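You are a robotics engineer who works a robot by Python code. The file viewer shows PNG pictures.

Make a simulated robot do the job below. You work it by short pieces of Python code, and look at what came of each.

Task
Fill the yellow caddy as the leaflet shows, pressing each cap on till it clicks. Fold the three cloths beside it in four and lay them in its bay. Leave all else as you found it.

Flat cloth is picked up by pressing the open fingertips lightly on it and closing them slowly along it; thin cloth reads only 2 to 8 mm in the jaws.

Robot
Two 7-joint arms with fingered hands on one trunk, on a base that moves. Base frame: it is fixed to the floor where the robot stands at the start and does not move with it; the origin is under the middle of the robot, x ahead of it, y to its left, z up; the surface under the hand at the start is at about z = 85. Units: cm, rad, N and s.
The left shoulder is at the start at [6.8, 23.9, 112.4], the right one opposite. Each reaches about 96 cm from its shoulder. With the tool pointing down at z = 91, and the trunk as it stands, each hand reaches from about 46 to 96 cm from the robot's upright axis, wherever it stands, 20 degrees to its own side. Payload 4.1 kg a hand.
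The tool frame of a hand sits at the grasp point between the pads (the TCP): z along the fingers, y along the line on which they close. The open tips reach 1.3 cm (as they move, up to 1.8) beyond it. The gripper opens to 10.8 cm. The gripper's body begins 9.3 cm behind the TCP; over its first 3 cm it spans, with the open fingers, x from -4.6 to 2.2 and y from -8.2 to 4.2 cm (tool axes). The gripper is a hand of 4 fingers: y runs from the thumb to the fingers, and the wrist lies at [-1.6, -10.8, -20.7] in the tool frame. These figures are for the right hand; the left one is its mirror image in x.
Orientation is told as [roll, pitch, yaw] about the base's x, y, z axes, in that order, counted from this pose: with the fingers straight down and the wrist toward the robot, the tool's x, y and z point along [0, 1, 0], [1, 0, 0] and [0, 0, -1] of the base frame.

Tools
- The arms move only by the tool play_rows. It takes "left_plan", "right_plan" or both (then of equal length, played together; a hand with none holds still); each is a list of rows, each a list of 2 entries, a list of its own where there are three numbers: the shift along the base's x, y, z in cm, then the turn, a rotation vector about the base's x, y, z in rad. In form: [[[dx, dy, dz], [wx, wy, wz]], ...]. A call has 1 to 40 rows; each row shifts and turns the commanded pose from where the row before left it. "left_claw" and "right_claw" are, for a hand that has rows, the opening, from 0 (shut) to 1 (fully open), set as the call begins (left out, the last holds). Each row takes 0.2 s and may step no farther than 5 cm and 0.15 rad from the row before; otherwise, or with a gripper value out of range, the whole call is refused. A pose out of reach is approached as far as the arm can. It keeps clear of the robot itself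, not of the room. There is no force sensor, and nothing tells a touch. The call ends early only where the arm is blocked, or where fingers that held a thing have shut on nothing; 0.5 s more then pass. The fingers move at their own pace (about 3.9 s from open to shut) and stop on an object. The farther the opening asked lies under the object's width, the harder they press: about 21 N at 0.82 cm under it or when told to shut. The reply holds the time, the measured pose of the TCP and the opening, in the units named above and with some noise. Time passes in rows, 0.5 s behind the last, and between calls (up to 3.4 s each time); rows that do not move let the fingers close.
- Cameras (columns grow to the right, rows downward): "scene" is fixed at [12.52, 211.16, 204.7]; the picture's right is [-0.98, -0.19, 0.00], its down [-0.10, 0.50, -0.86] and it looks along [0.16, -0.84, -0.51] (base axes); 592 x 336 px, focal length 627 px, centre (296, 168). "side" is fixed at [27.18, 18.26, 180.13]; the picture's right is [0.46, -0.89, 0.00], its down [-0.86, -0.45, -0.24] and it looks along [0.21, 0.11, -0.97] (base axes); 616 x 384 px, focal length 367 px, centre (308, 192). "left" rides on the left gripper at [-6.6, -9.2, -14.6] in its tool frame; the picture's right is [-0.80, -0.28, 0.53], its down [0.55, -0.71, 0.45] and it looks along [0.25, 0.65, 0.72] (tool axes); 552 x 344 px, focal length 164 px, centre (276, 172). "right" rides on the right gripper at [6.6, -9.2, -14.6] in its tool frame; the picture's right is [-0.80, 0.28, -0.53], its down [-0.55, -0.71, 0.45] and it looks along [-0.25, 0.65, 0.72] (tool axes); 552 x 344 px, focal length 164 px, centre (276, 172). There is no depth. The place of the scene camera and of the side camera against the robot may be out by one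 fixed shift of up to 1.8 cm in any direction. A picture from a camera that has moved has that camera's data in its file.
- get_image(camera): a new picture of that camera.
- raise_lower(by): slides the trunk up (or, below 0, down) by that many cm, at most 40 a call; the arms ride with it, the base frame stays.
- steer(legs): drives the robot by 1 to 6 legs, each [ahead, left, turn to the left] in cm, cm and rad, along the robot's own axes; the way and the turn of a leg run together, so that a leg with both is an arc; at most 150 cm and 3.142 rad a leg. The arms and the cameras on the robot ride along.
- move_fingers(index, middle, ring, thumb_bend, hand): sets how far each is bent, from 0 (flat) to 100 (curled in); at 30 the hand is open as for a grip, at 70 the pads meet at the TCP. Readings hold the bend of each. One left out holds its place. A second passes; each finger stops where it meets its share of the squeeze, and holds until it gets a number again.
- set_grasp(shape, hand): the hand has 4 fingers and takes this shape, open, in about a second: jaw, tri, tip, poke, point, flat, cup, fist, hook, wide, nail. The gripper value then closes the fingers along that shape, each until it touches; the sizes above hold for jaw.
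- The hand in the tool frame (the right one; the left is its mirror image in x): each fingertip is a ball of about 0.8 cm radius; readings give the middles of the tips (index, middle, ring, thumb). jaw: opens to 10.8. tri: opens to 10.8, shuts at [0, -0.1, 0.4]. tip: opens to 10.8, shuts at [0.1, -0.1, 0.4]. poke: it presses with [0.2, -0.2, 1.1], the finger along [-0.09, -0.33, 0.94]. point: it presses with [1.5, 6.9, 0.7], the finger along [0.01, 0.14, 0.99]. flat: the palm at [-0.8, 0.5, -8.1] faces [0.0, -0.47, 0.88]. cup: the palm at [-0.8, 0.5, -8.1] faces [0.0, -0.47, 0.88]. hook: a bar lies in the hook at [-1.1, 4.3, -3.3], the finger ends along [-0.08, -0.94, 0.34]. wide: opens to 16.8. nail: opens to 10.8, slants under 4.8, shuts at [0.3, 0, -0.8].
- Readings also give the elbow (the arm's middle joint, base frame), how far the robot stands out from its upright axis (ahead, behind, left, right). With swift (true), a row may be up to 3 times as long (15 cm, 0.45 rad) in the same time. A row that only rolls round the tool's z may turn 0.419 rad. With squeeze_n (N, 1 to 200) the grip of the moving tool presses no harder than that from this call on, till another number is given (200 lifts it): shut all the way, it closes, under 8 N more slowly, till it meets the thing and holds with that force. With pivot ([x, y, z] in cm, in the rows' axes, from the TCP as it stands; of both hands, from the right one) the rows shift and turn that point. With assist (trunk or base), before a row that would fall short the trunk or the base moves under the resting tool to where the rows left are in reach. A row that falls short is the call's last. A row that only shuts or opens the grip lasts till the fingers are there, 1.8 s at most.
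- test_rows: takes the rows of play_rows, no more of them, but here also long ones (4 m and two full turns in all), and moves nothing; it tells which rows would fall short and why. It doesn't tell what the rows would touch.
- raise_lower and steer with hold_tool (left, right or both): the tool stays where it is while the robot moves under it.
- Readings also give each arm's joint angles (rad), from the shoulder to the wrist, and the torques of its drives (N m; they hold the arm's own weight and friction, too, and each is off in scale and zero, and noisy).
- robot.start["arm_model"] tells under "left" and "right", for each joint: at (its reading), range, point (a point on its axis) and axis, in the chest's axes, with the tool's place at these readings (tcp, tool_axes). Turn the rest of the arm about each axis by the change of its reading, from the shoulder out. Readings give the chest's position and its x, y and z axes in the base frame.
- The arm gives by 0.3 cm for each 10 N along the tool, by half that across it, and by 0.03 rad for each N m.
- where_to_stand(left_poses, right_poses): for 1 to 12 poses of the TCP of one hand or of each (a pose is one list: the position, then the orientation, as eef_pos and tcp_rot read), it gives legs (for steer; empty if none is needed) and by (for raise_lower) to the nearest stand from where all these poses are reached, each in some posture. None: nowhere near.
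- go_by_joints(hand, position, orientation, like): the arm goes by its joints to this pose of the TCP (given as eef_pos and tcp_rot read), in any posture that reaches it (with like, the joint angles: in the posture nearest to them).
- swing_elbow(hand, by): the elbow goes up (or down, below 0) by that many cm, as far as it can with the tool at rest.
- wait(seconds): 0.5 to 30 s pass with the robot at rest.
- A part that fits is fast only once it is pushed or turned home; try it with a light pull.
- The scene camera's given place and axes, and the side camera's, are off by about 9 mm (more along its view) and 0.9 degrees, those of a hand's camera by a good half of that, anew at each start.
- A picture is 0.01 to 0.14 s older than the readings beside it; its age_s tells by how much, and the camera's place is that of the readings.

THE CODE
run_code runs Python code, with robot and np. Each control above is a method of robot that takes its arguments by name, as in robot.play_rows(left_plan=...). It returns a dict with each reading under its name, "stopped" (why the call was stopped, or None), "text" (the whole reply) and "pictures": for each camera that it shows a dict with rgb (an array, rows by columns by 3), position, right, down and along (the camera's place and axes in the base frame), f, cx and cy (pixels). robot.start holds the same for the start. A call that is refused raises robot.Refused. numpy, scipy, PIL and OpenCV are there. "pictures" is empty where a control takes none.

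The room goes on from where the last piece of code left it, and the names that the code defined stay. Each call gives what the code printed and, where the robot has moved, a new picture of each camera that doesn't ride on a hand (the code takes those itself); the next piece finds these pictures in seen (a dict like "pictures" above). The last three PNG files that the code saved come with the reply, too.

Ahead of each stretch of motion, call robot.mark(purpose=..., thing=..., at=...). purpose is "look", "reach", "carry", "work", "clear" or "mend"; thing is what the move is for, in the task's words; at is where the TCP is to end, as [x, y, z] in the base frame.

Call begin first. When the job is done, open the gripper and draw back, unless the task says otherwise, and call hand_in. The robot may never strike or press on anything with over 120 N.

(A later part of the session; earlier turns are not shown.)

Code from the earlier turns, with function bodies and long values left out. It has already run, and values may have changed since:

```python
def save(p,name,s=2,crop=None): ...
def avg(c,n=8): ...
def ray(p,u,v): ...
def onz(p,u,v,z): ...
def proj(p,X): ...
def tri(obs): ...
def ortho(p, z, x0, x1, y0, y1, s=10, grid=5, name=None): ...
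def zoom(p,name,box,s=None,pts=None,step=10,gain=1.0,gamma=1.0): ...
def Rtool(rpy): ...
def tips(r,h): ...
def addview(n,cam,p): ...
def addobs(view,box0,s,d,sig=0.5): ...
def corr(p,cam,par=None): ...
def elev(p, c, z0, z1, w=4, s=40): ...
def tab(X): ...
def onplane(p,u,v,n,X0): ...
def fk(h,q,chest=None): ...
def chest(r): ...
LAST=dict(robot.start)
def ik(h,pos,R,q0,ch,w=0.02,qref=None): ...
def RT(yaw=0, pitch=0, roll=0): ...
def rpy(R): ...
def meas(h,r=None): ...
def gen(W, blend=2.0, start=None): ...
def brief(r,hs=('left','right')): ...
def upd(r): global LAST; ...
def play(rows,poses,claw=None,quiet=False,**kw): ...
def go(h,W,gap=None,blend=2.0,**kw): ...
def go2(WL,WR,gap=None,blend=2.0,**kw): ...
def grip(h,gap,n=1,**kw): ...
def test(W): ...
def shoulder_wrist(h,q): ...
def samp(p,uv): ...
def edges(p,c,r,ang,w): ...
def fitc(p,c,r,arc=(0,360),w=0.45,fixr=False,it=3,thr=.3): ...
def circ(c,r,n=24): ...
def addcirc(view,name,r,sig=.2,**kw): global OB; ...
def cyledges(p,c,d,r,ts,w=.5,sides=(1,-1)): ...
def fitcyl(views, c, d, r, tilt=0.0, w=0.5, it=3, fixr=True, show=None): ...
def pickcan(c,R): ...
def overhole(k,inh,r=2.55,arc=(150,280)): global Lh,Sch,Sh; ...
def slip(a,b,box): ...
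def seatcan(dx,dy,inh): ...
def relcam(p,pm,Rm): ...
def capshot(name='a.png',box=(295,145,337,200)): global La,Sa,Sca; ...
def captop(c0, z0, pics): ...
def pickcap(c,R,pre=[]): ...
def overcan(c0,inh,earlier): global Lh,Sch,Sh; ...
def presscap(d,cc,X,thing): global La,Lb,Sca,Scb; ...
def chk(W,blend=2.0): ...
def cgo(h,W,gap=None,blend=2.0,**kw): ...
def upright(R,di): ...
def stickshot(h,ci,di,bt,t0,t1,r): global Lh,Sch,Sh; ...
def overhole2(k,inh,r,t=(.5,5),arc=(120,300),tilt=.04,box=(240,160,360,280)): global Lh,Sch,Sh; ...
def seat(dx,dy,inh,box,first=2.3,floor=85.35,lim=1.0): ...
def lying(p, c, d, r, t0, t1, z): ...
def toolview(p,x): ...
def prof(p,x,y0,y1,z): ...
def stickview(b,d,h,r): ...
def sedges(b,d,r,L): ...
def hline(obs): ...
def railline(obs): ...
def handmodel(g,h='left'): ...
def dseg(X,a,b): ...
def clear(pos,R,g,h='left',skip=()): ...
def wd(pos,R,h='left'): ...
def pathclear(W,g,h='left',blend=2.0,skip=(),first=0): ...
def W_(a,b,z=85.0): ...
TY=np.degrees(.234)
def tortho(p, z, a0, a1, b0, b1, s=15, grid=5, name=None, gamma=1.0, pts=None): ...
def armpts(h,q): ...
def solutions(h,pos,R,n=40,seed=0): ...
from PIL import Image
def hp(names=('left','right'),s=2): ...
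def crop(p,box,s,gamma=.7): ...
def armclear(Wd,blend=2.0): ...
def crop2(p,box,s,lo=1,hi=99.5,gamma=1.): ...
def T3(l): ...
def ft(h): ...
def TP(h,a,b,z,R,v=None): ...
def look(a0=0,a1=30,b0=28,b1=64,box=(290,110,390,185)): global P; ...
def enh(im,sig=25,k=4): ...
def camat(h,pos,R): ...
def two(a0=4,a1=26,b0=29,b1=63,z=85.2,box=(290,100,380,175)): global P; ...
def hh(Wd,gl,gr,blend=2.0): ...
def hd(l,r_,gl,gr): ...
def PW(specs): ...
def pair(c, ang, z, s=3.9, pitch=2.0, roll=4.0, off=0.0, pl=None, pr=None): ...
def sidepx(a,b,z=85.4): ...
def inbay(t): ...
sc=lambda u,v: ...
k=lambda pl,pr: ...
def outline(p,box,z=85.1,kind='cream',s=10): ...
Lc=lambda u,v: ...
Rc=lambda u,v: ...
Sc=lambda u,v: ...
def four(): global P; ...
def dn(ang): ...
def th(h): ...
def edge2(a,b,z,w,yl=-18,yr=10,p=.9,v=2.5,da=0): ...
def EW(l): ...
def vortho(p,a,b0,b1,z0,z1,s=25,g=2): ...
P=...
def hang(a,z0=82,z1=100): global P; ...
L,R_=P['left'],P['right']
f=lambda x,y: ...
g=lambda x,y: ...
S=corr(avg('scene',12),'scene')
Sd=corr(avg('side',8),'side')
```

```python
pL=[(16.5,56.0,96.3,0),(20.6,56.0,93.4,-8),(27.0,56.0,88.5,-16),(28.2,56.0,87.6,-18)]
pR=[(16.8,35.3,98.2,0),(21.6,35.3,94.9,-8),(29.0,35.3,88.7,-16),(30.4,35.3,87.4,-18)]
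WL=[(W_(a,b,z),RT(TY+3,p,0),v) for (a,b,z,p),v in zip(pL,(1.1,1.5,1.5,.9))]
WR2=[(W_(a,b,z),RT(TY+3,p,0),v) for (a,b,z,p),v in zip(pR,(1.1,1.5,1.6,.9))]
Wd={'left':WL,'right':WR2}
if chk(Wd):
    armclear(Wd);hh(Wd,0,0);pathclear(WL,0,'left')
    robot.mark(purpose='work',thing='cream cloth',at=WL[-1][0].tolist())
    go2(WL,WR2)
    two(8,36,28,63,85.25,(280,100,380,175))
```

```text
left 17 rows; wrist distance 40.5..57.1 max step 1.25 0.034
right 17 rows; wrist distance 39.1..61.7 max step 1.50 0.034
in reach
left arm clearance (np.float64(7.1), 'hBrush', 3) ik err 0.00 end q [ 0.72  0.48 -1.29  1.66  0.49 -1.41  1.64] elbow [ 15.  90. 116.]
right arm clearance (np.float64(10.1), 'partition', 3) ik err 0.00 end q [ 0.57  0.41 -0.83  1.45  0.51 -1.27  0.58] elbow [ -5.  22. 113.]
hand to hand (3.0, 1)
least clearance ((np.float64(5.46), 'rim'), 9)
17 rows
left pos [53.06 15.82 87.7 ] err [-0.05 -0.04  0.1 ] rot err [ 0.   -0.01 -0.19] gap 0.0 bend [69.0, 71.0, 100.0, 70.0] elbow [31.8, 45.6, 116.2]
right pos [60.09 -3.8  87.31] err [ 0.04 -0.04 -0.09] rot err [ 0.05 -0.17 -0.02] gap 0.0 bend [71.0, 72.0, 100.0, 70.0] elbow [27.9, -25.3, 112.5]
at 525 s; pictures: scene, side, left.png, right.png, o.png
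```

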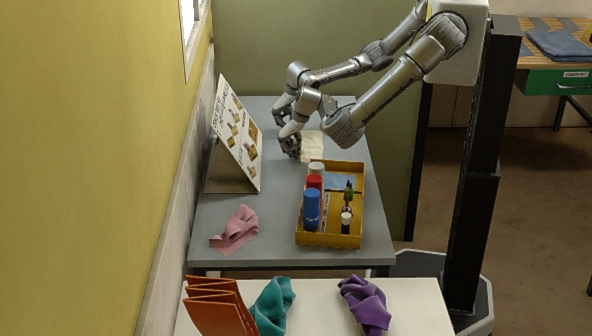

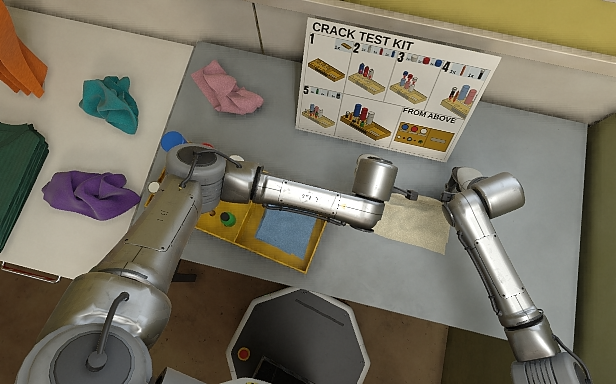

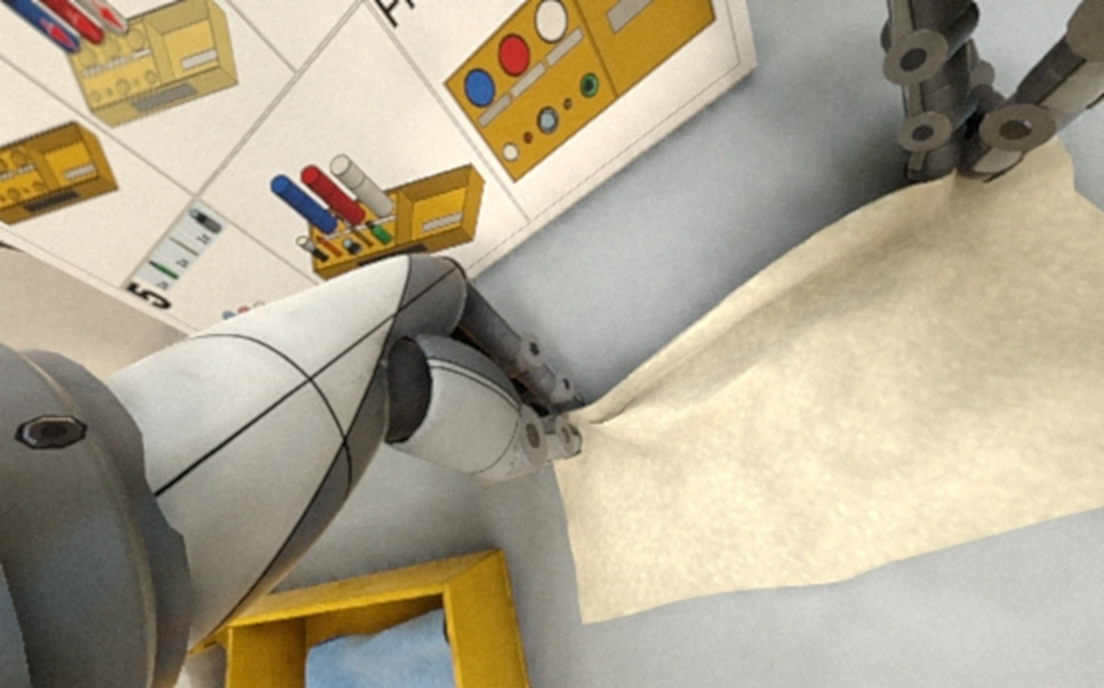

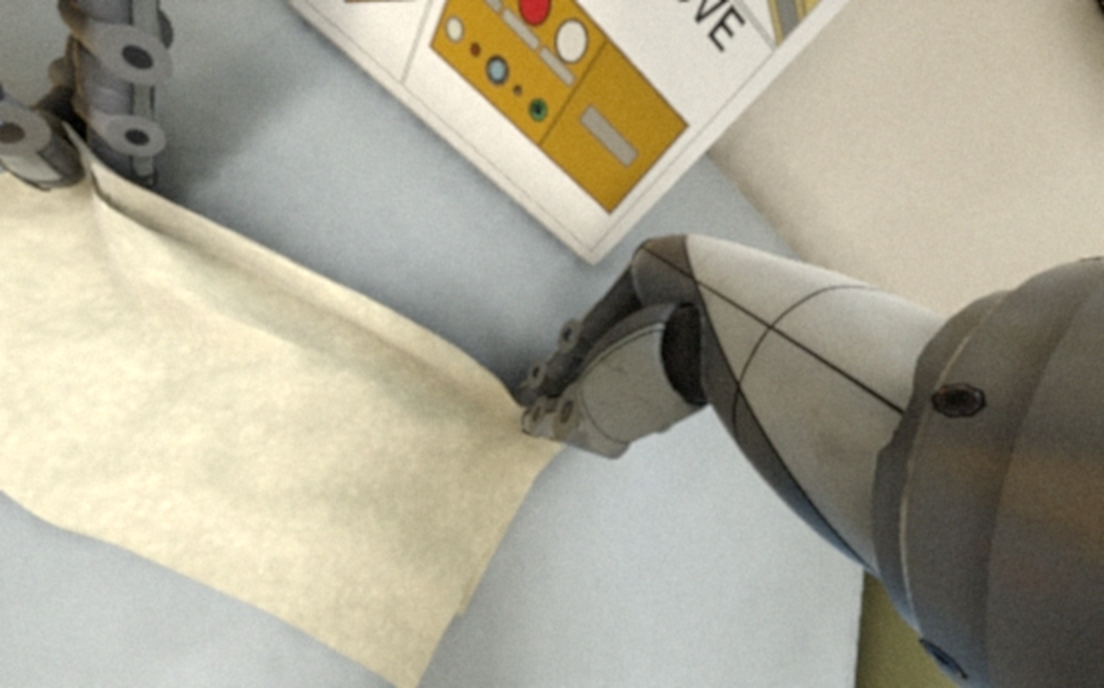

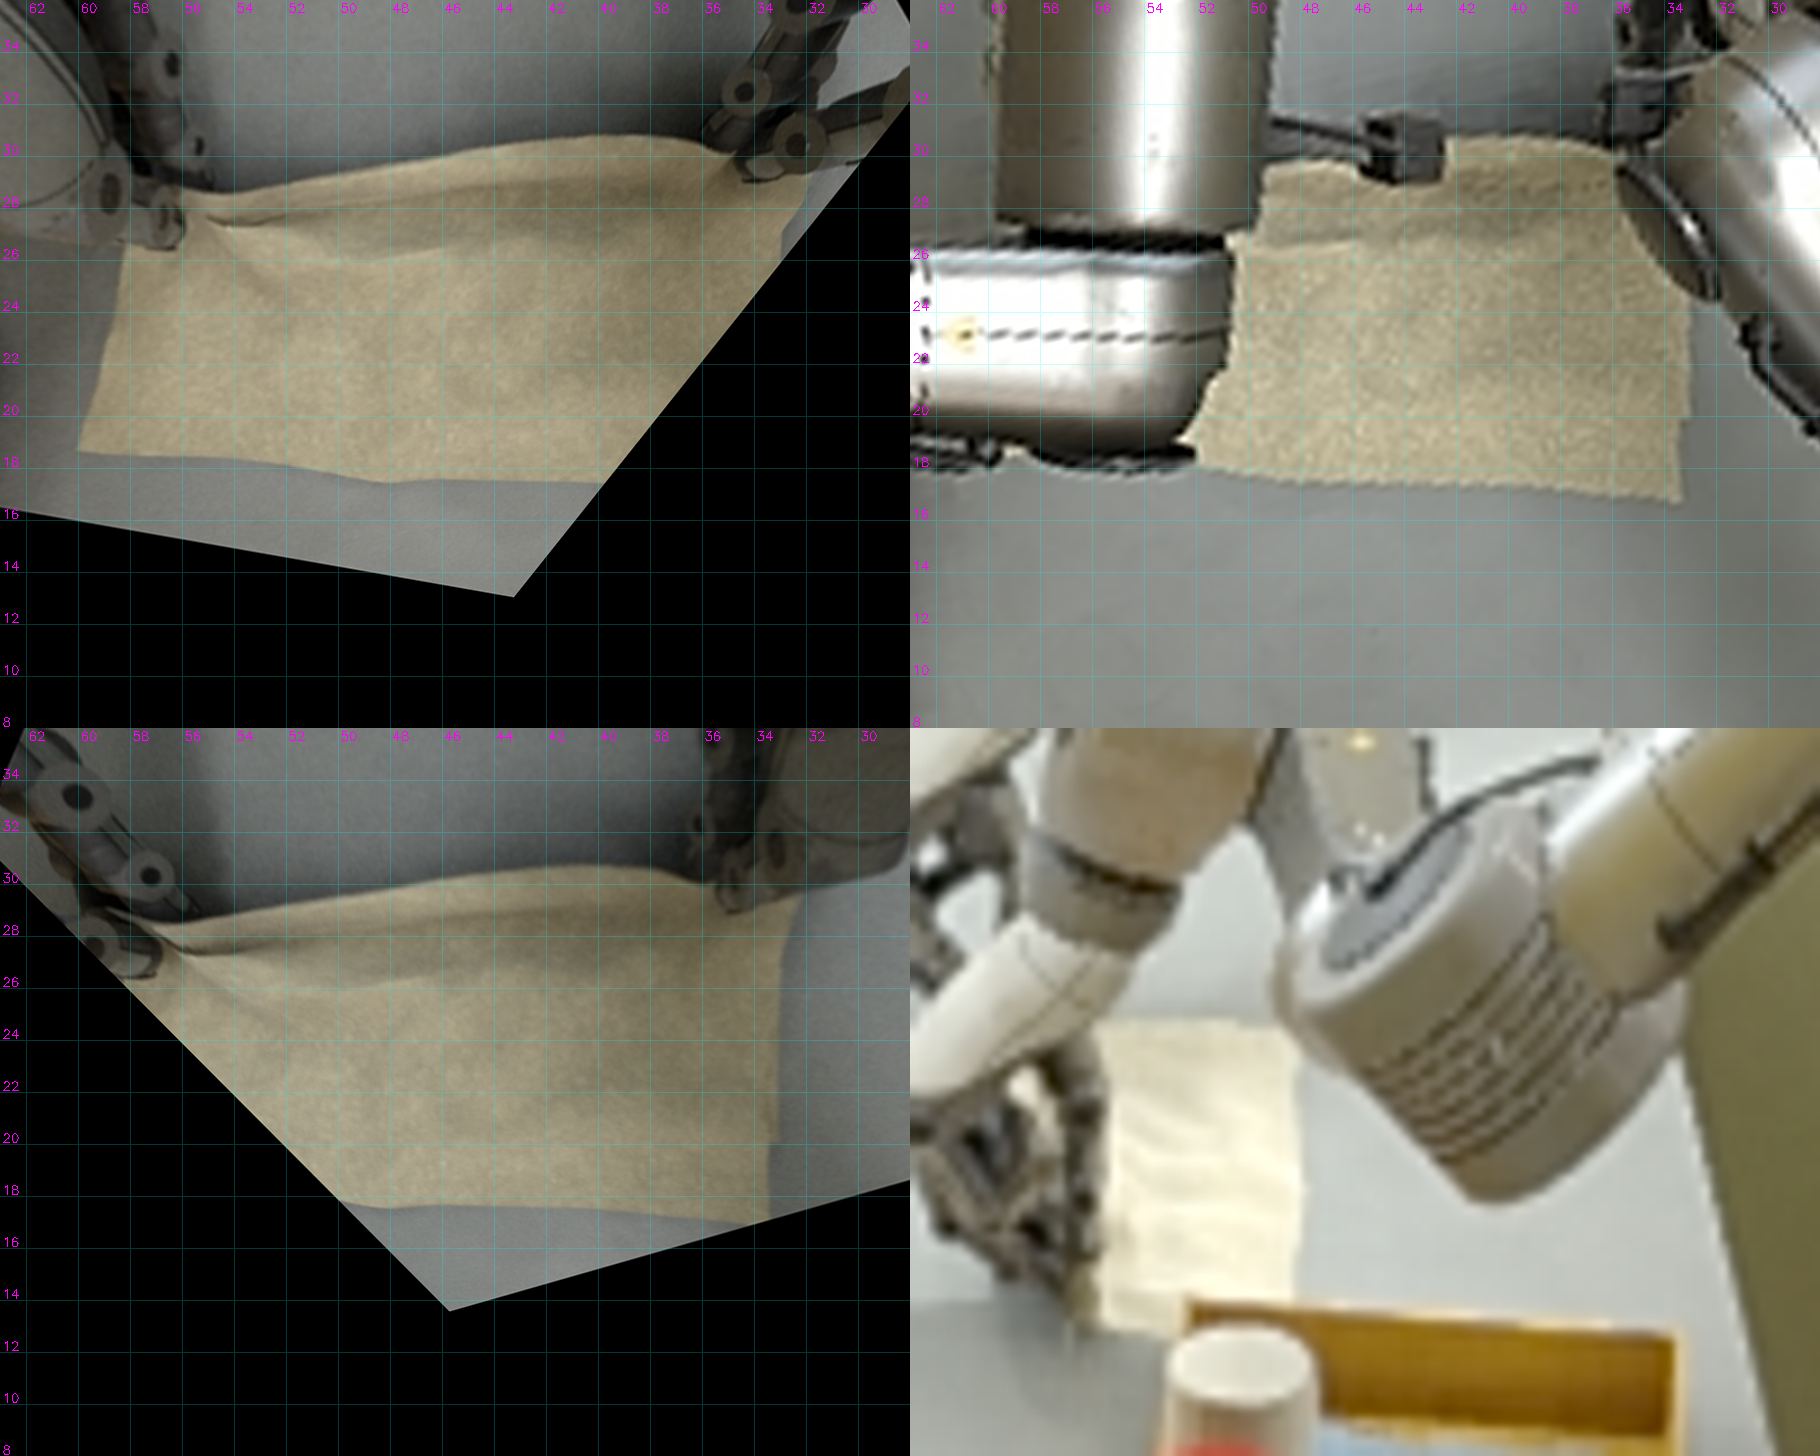

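```python
WL=[(W_(28.9,56,87.3),None,.35),(W_(32.6,56,87.3),RT(TY+3,-14,0),.8),(W_(33.2,56,90),RT(TY,-8,0),1.2)]
WR2=[(W_(30.7,35.3,87.2),None,.35),(W_(33.2,35.3,87.2),RT(TY+3,-14,0),.8),(W_(33.4,35.3,90),RT(TY+3,-8,0),1.2)]
pathclear(WL,3,'left');pathclear(WR2,3,'right')
l,r_=pair((24.5,46.4),-2,93.5,s=4.3,pitch=1,roll=4,off=.45)
WL+=[(W_(24,52,93.5),RT(TY-45,0,0),2.4,.14),(l[0],l[1],2.4,.14)]
WR2+=[(W_(31.5,40,93.5),RT(TY+45,0,0),2.4,.14),(r_[0],r_[1],2.4,.14)]
Wd={'left':WL,'right':WR2}
print(chk(Wd));armclear(Wd);hh(Wd,3,3);hh(Wd,5.7,5.7);pathclear(WL,3,'left');pathclear(WR2,5.7,'right',first=14)
```

```text
least clearance ((np.float64(3.95), 'leaflet'), 8)
least clearance ((np.float64(3.48), 'leaflet'), 5)
left 23 rows; wrist distance 49.2..59.0 max step 1.84 0.138
right 23 rows; wrist distance 58.5..64.1 max step 1.21 0.129
in reach
True
left arm clearance (np.float64(8.4), 'hDev', 3) ik err 0.00 end q [ 1.13  0.59 -1.82  1.84  0.47 -0.48  0.7 ] elbow [ 23.  88. 129.]
right arm clearance (np.float64(10.5), 'partition', 17) ik err 0.00 end q [ 0.82  0.48 -0.98  1.45  1.5  -1.16 -0.91] elbow [  2.  20. 120.]
hand to hand (1.8, 20)
hand to hand (1.8, 20)
least clearance ((np.float64(3.92), 'leaflet'), 8)
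least clearance ((np.float64(8.83), 'leaflet'), 14)
at 525 s; pictures: scene, side
```

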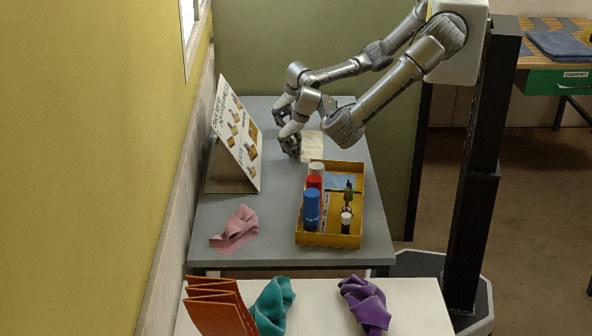

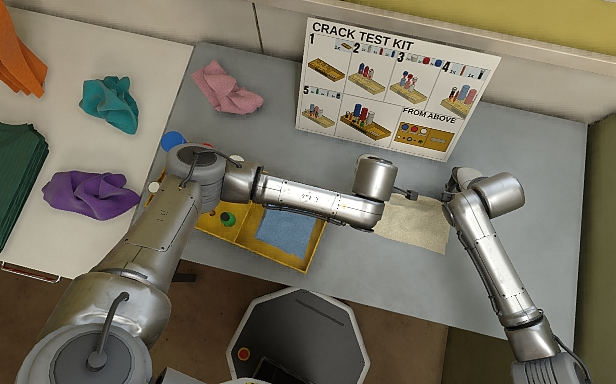

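```python
WL=[(W_(28.9,56,87.3),None,.35),(W_(32.6,56,87.3),RT(TY+3,-14,0),.8),(W_(33.0,56,89.5),RT(TY,-10,0),1.2),(W_(29.5,54.5,93),RT(TY-15,-4,0),2)]
WR2=[(W_(30.7,35.3,87.2),None,.35),(W_(33.2,35.3,87.2),RT(TY+3,-14,0),.8),(W_(33.4,35.3,89.5),RT(TY+3,-10,0),1.2),(W_(32.5,37,93),RT(TY+18,-4,0),2)]
robot.mark(purpose='clear',thing='cream cloth',at=WL[-1][0].tolist())
go2(WL,WR2,gap=3.0,blend=1.5)
two(8,36,28,63,85.25,(280,100,380,175))
```

```text
13 rows
left pos [54.69 14.69 93.1 ] err [-0.03 -0.01  0.1 ] rot err [-0.01 -0.22 -0.13] gap 3.07 bend [59.0, 59.0, 95.0, 59.0] elbow [33.0, 48.2, 118.7]
right pos [61.75 -1.69 92.89] err [ 0.05 -0.07 -0.11] rot err [-0.04 -0.15  0.29] gap 2.96 bend [58.0, 59.0, 95.0, 59.0] elbow [27.3, -29.0, 113.6]
at 528 s; pictures: scene, side, left.png, right.png, o.png
```

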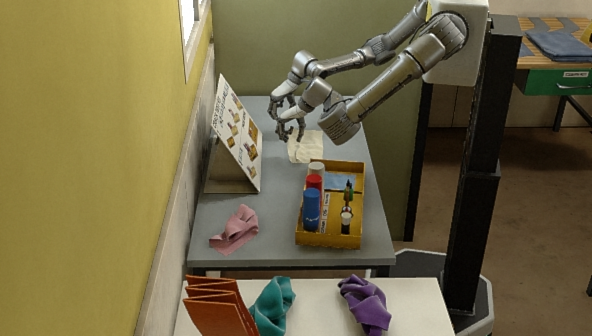

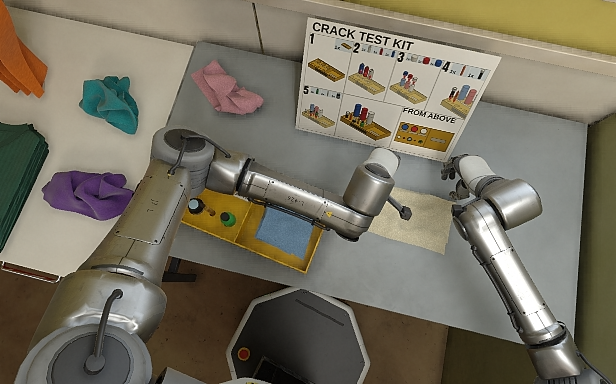

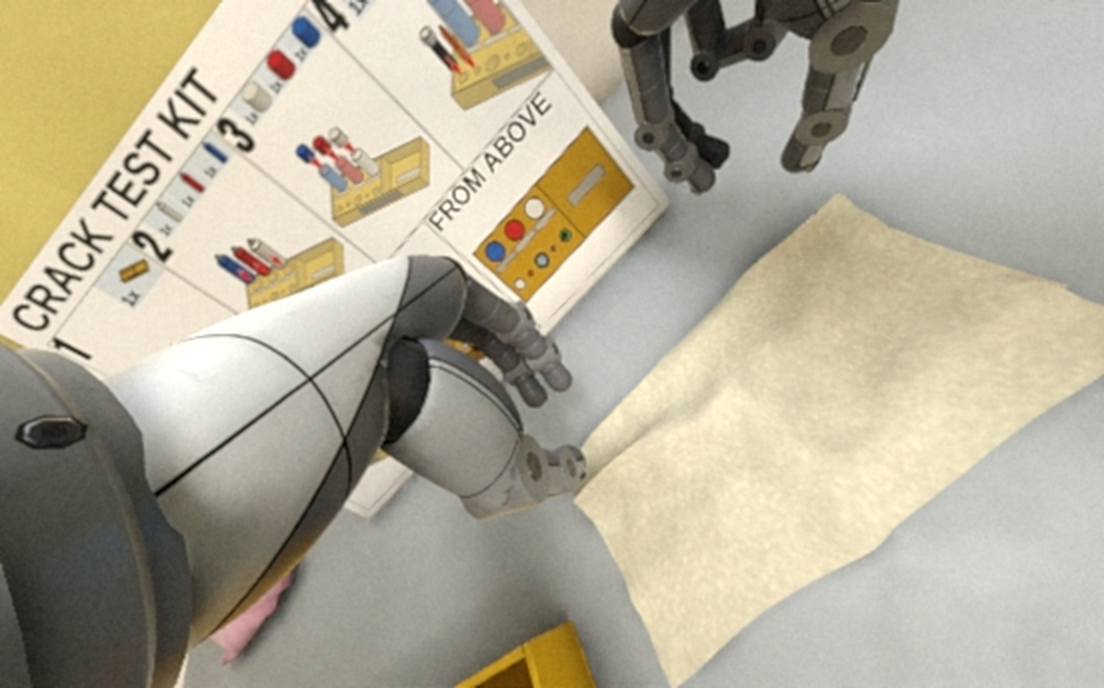

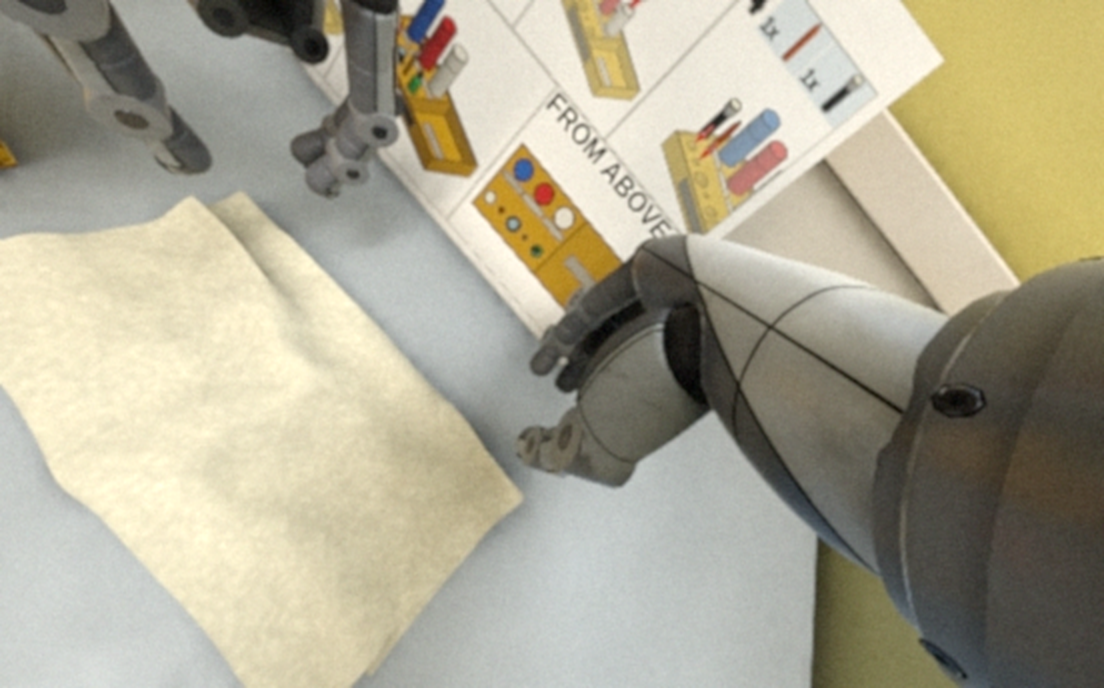

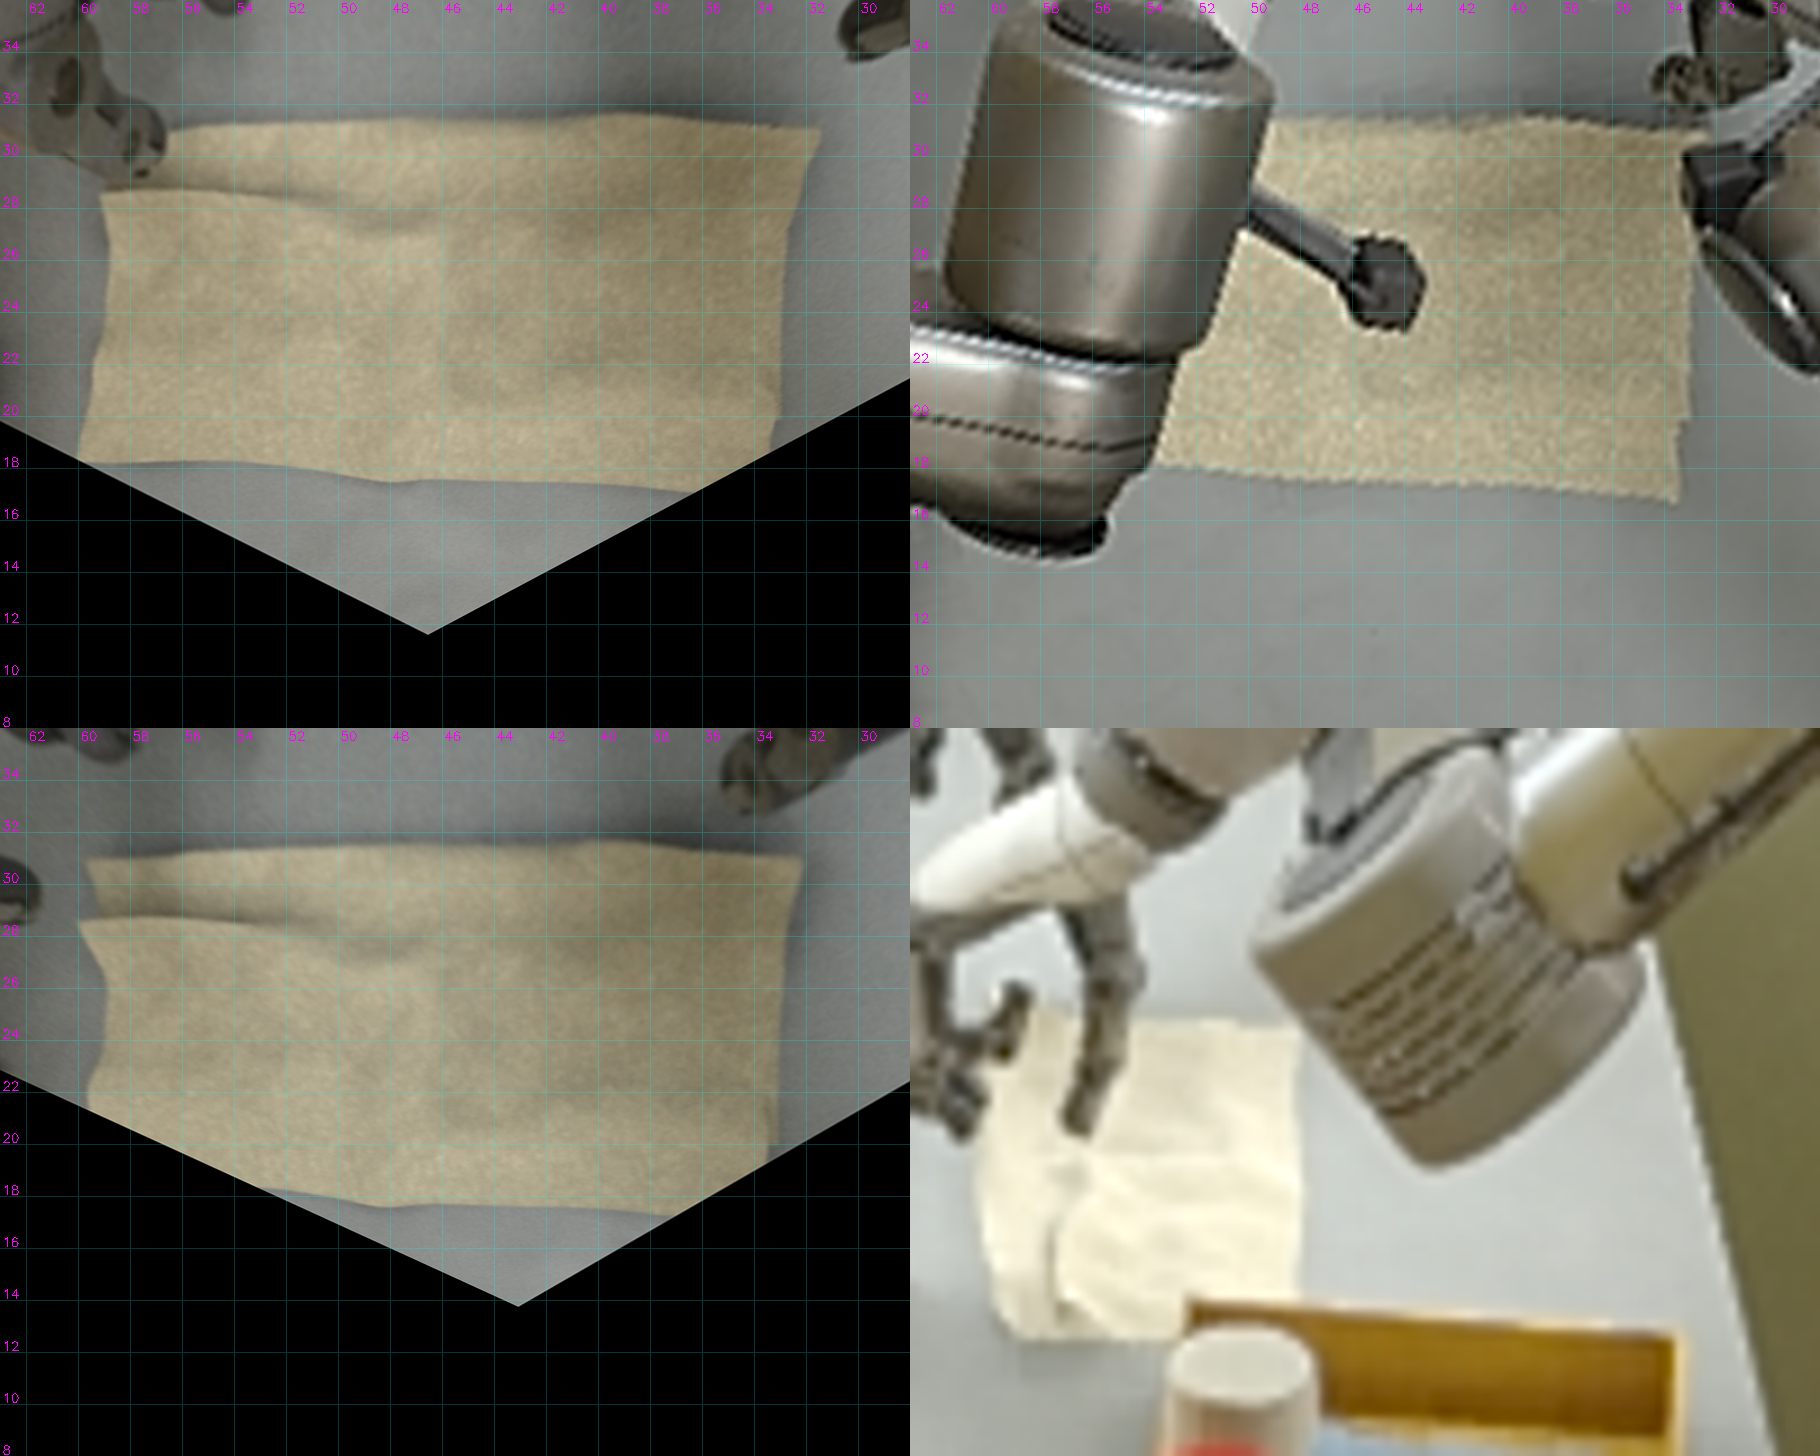

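```python
C2=(25.5,45.93);A2=-4.5
l,r_=pair(C2,A2,89.3,s=3.9,pitch=1.3,roll=4,off=.3)
l1,r1=pair(C2,A2,92,s=4.6,pitch=1.3,roll=4,off=.3)
WL=[(W_(23.5,51.5,93.3),RT(TY-50,0,0),2.4,.14),(l1[0],l1[1],2.4,.14),(l[0],l[1],1.3)]
WR2=[(W_(31.8,41,93.3),RT(TY+50,0,0),2.4,.14),(r1[0],r1[1],2.4,.14),(r_[0],r_[1],1.3)]
Wd={'left':WL,'right':WR2}
ok=chk(Wd);armclear(Wd);hh(Wd,5.8,5.8);pathclear(WR2,5.8,'right')
if ok:
    robot.mark(purpose='reach',thing='cream cloth',at=pair(C2,A2,86.1)[0][0].tolist())
    go2(WL,WR2,gap=5.8)
    for h in('left','right'): print(h,tab(tips(LAST,h)).round(2).tolist())
    two(12,36,28,63,85.25,(280,100,380,175))
```

```text
left 15 rows; wrist distance 49.4..56.5 max step 1.42 0.130
right 15 rows; wrist distance 57.5..66.2 max step 1.10 0.119
in reach
left arm clearance (np.float64(10.6), 'hDev', 0) ik err 0.00 end q [ 1.11  0.53 -1.88  1.69  0.48 -0.35  0.65] elbow [ 22.  86. 128.]
right arm clearance (np.float64(10.9), 'partition', 6) ik err 0.00 end q [ 0.8   0.44 -0.99  1.33  1.5  -1.1  -0.98] elbow [  1.  21. 118.]
hand to hand (1.9, 15)
least clearance ((np.float64(6.35), 'leaflet'), 0)
15 rows
left pos [48.98  4.54 89.42] err [-0.03 -0.    0.12] rot err [ 0.17  0.3  -0.1 ] gap 5.59 bend [49.0, 49.0, 95.0, 50.0] elbow [40.1, 44.3, 127.3]
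right pos [56.67  6.27 89.16] err [ 0.05 -0.07 -0.14] rot err [ 0.11 -0.2  -0.19] gap 5.74 bend [48.0, 49.0, 95.0, 49.0] elbow [34.9, -25.1, 119.0]
left [[20.41, 42.42, 89.07], [22.2, 42.2, 89.23], [23.93, 46.52, 95.52], [22.24, 49.59, 89.07]]
right [[28.74, 49.58, 88.79], [30.71, 49.37, 88.76], [32.49, 44.77, 94.97], [29.53, 42.03, 88.82]]
at 532 s; pictures: scene, side, left.png, right.png, o.png
```

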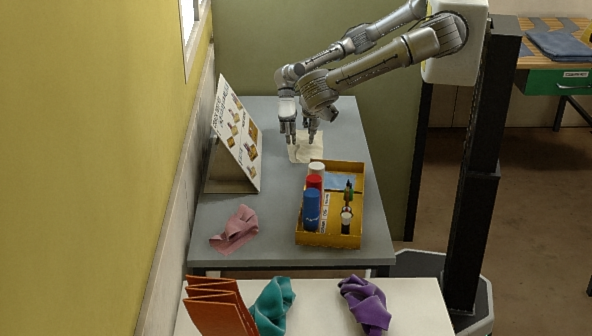

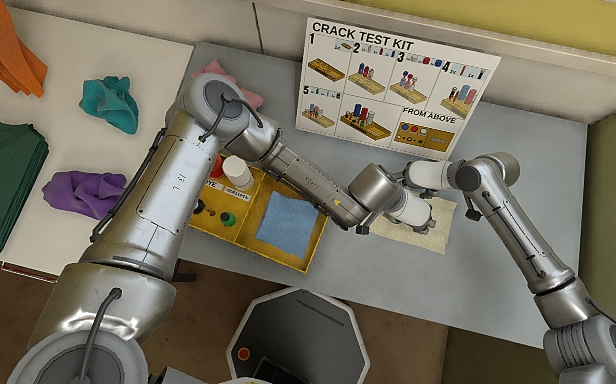

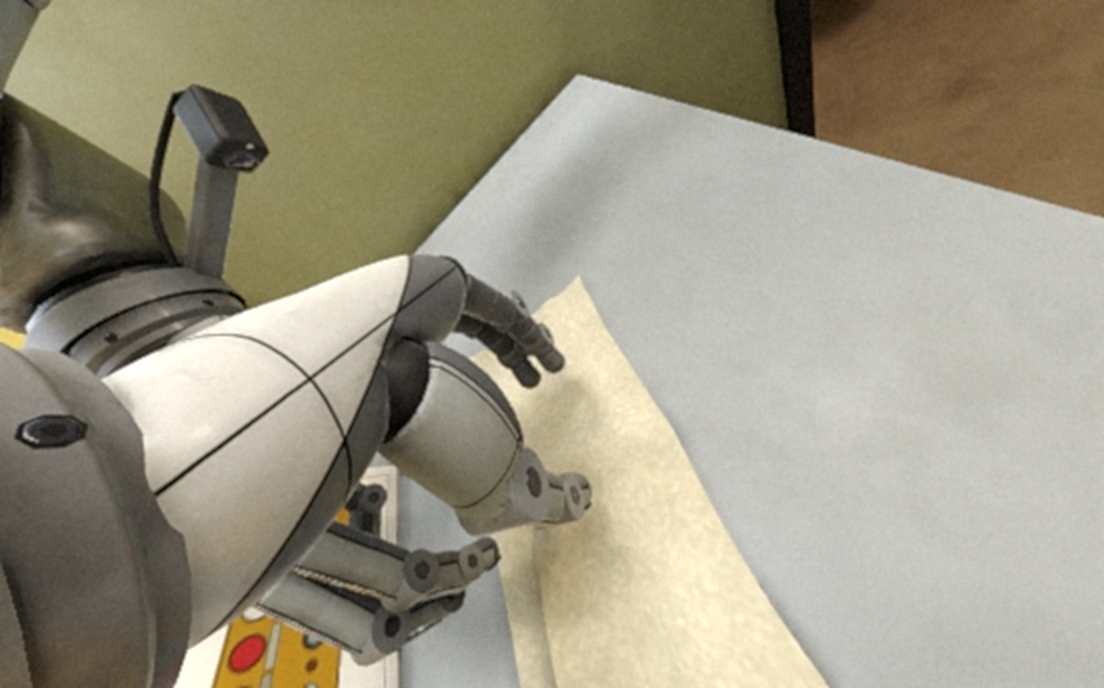

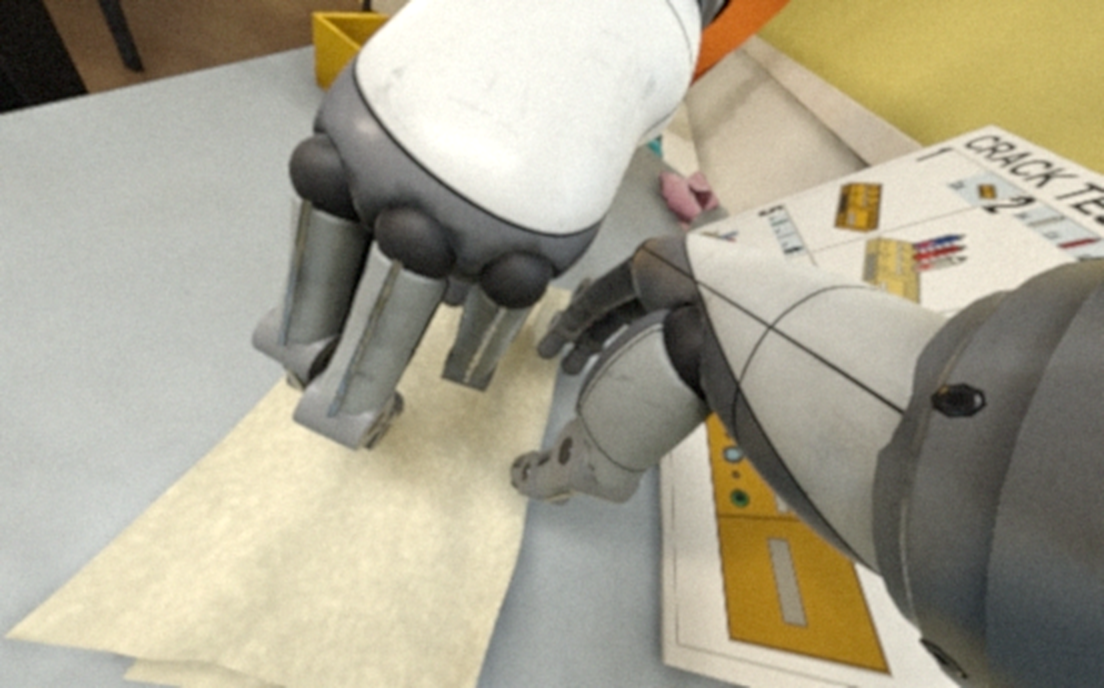

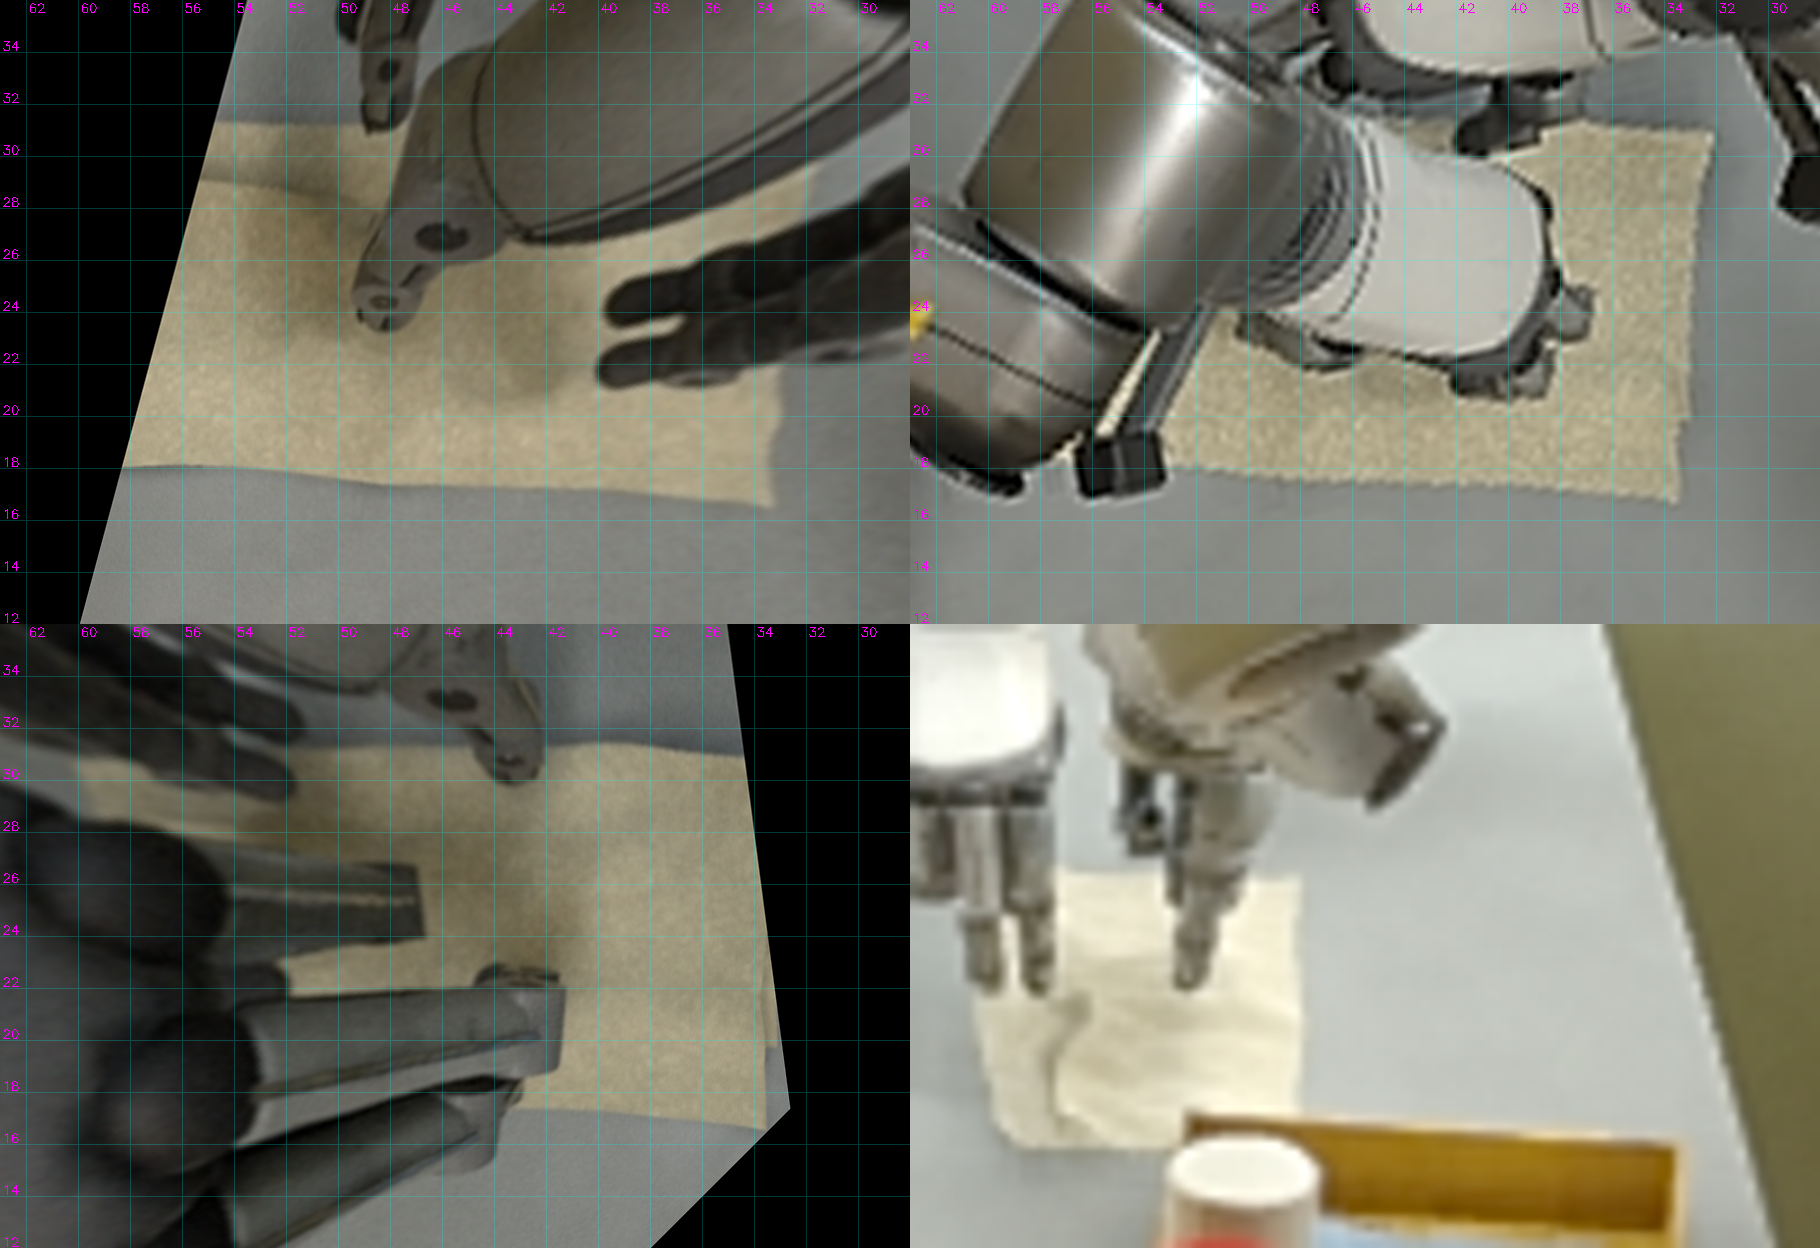

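```python
l,_=pair(C2,A2,86.08,s=3.9,pitch=1.3,roll=4,off=.3);_,r_=pair(C2,A2,86.16,s=3.85,pitch=1.3,roll=4,off=.3)
go2([(l[0],l[1],1.0)],[(r_[0],r_[1],1.0)],blend=1.5)
for h in('left','right'): print(h,tab(tips(LAST,h)).round(2).tolist())
grip(['left','right'],0,1,squeeze_n=7)
for h in('left','right'): print(h,tab(tips(LAST,h)).round(2).tolist())
two(12,36,28,63,85.25,(280,100,380,175))
```

```text
5 rows
left pos [48.86  4.46 86.35] err [-0.15 -0.08  0.27] rot err [ 0.05  0.29 -0.22] gap 5.59 bend [49.0, 49.0, 95.0, 50.0] elbow [39.2, 43.5, 125.0]
right pos [56.71  6.34 86.41] err [0.14 0.01 0.25] rot err [-0.04 -0.4  -0.2 ] gap 5.77 bend [48.0, 49.0, 95.0, 48.0] elbow [34.7, -23.5, 118.1]
left [[20.27, 42.37, 86.01], [22.06, 42.14, 86.17], [23.8, 46.48, 92.45], [22.12, 49.54, 86.0]]
right [[28.8, 49.64, 86.03], [30.77, 49.43, 86.0], [32.52, 44.85, 92.23], [29.58, 42.09, 86.08]]
1 rows
left pos [49.    4.47 86.51] err [-0.01 -0.07  0.43] rot err [-0.03  0.1  -0.21] gap 0.0 bend [69.0, 70.0, 97.0, 70.0] elbow [39.2, 43.5, 125.1]
right pos [56.68  6.35 86.44] err [0.11 0.02 0.28] rot err [-0.05 -0.29 -0.31] gap 0.0 bend [71.0, 71.0, 99.0, 65.0] elbow [34.7, -23.5, 118.1]
left [[20.55, 45.38, 85.99], [22.52, 45.37, 85.95], [23.9, 46.48, 93.04], [21.7, 46.95, 85.98]]
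right [[28.4, 46.08, 86.16], [30.46, 46.07, 85.95], [32.54, 44.84, 92.89], [29.36, 44.33, 86.21]]
at 537 s; pictures: scene, side, left.png, right.png, o.png
```

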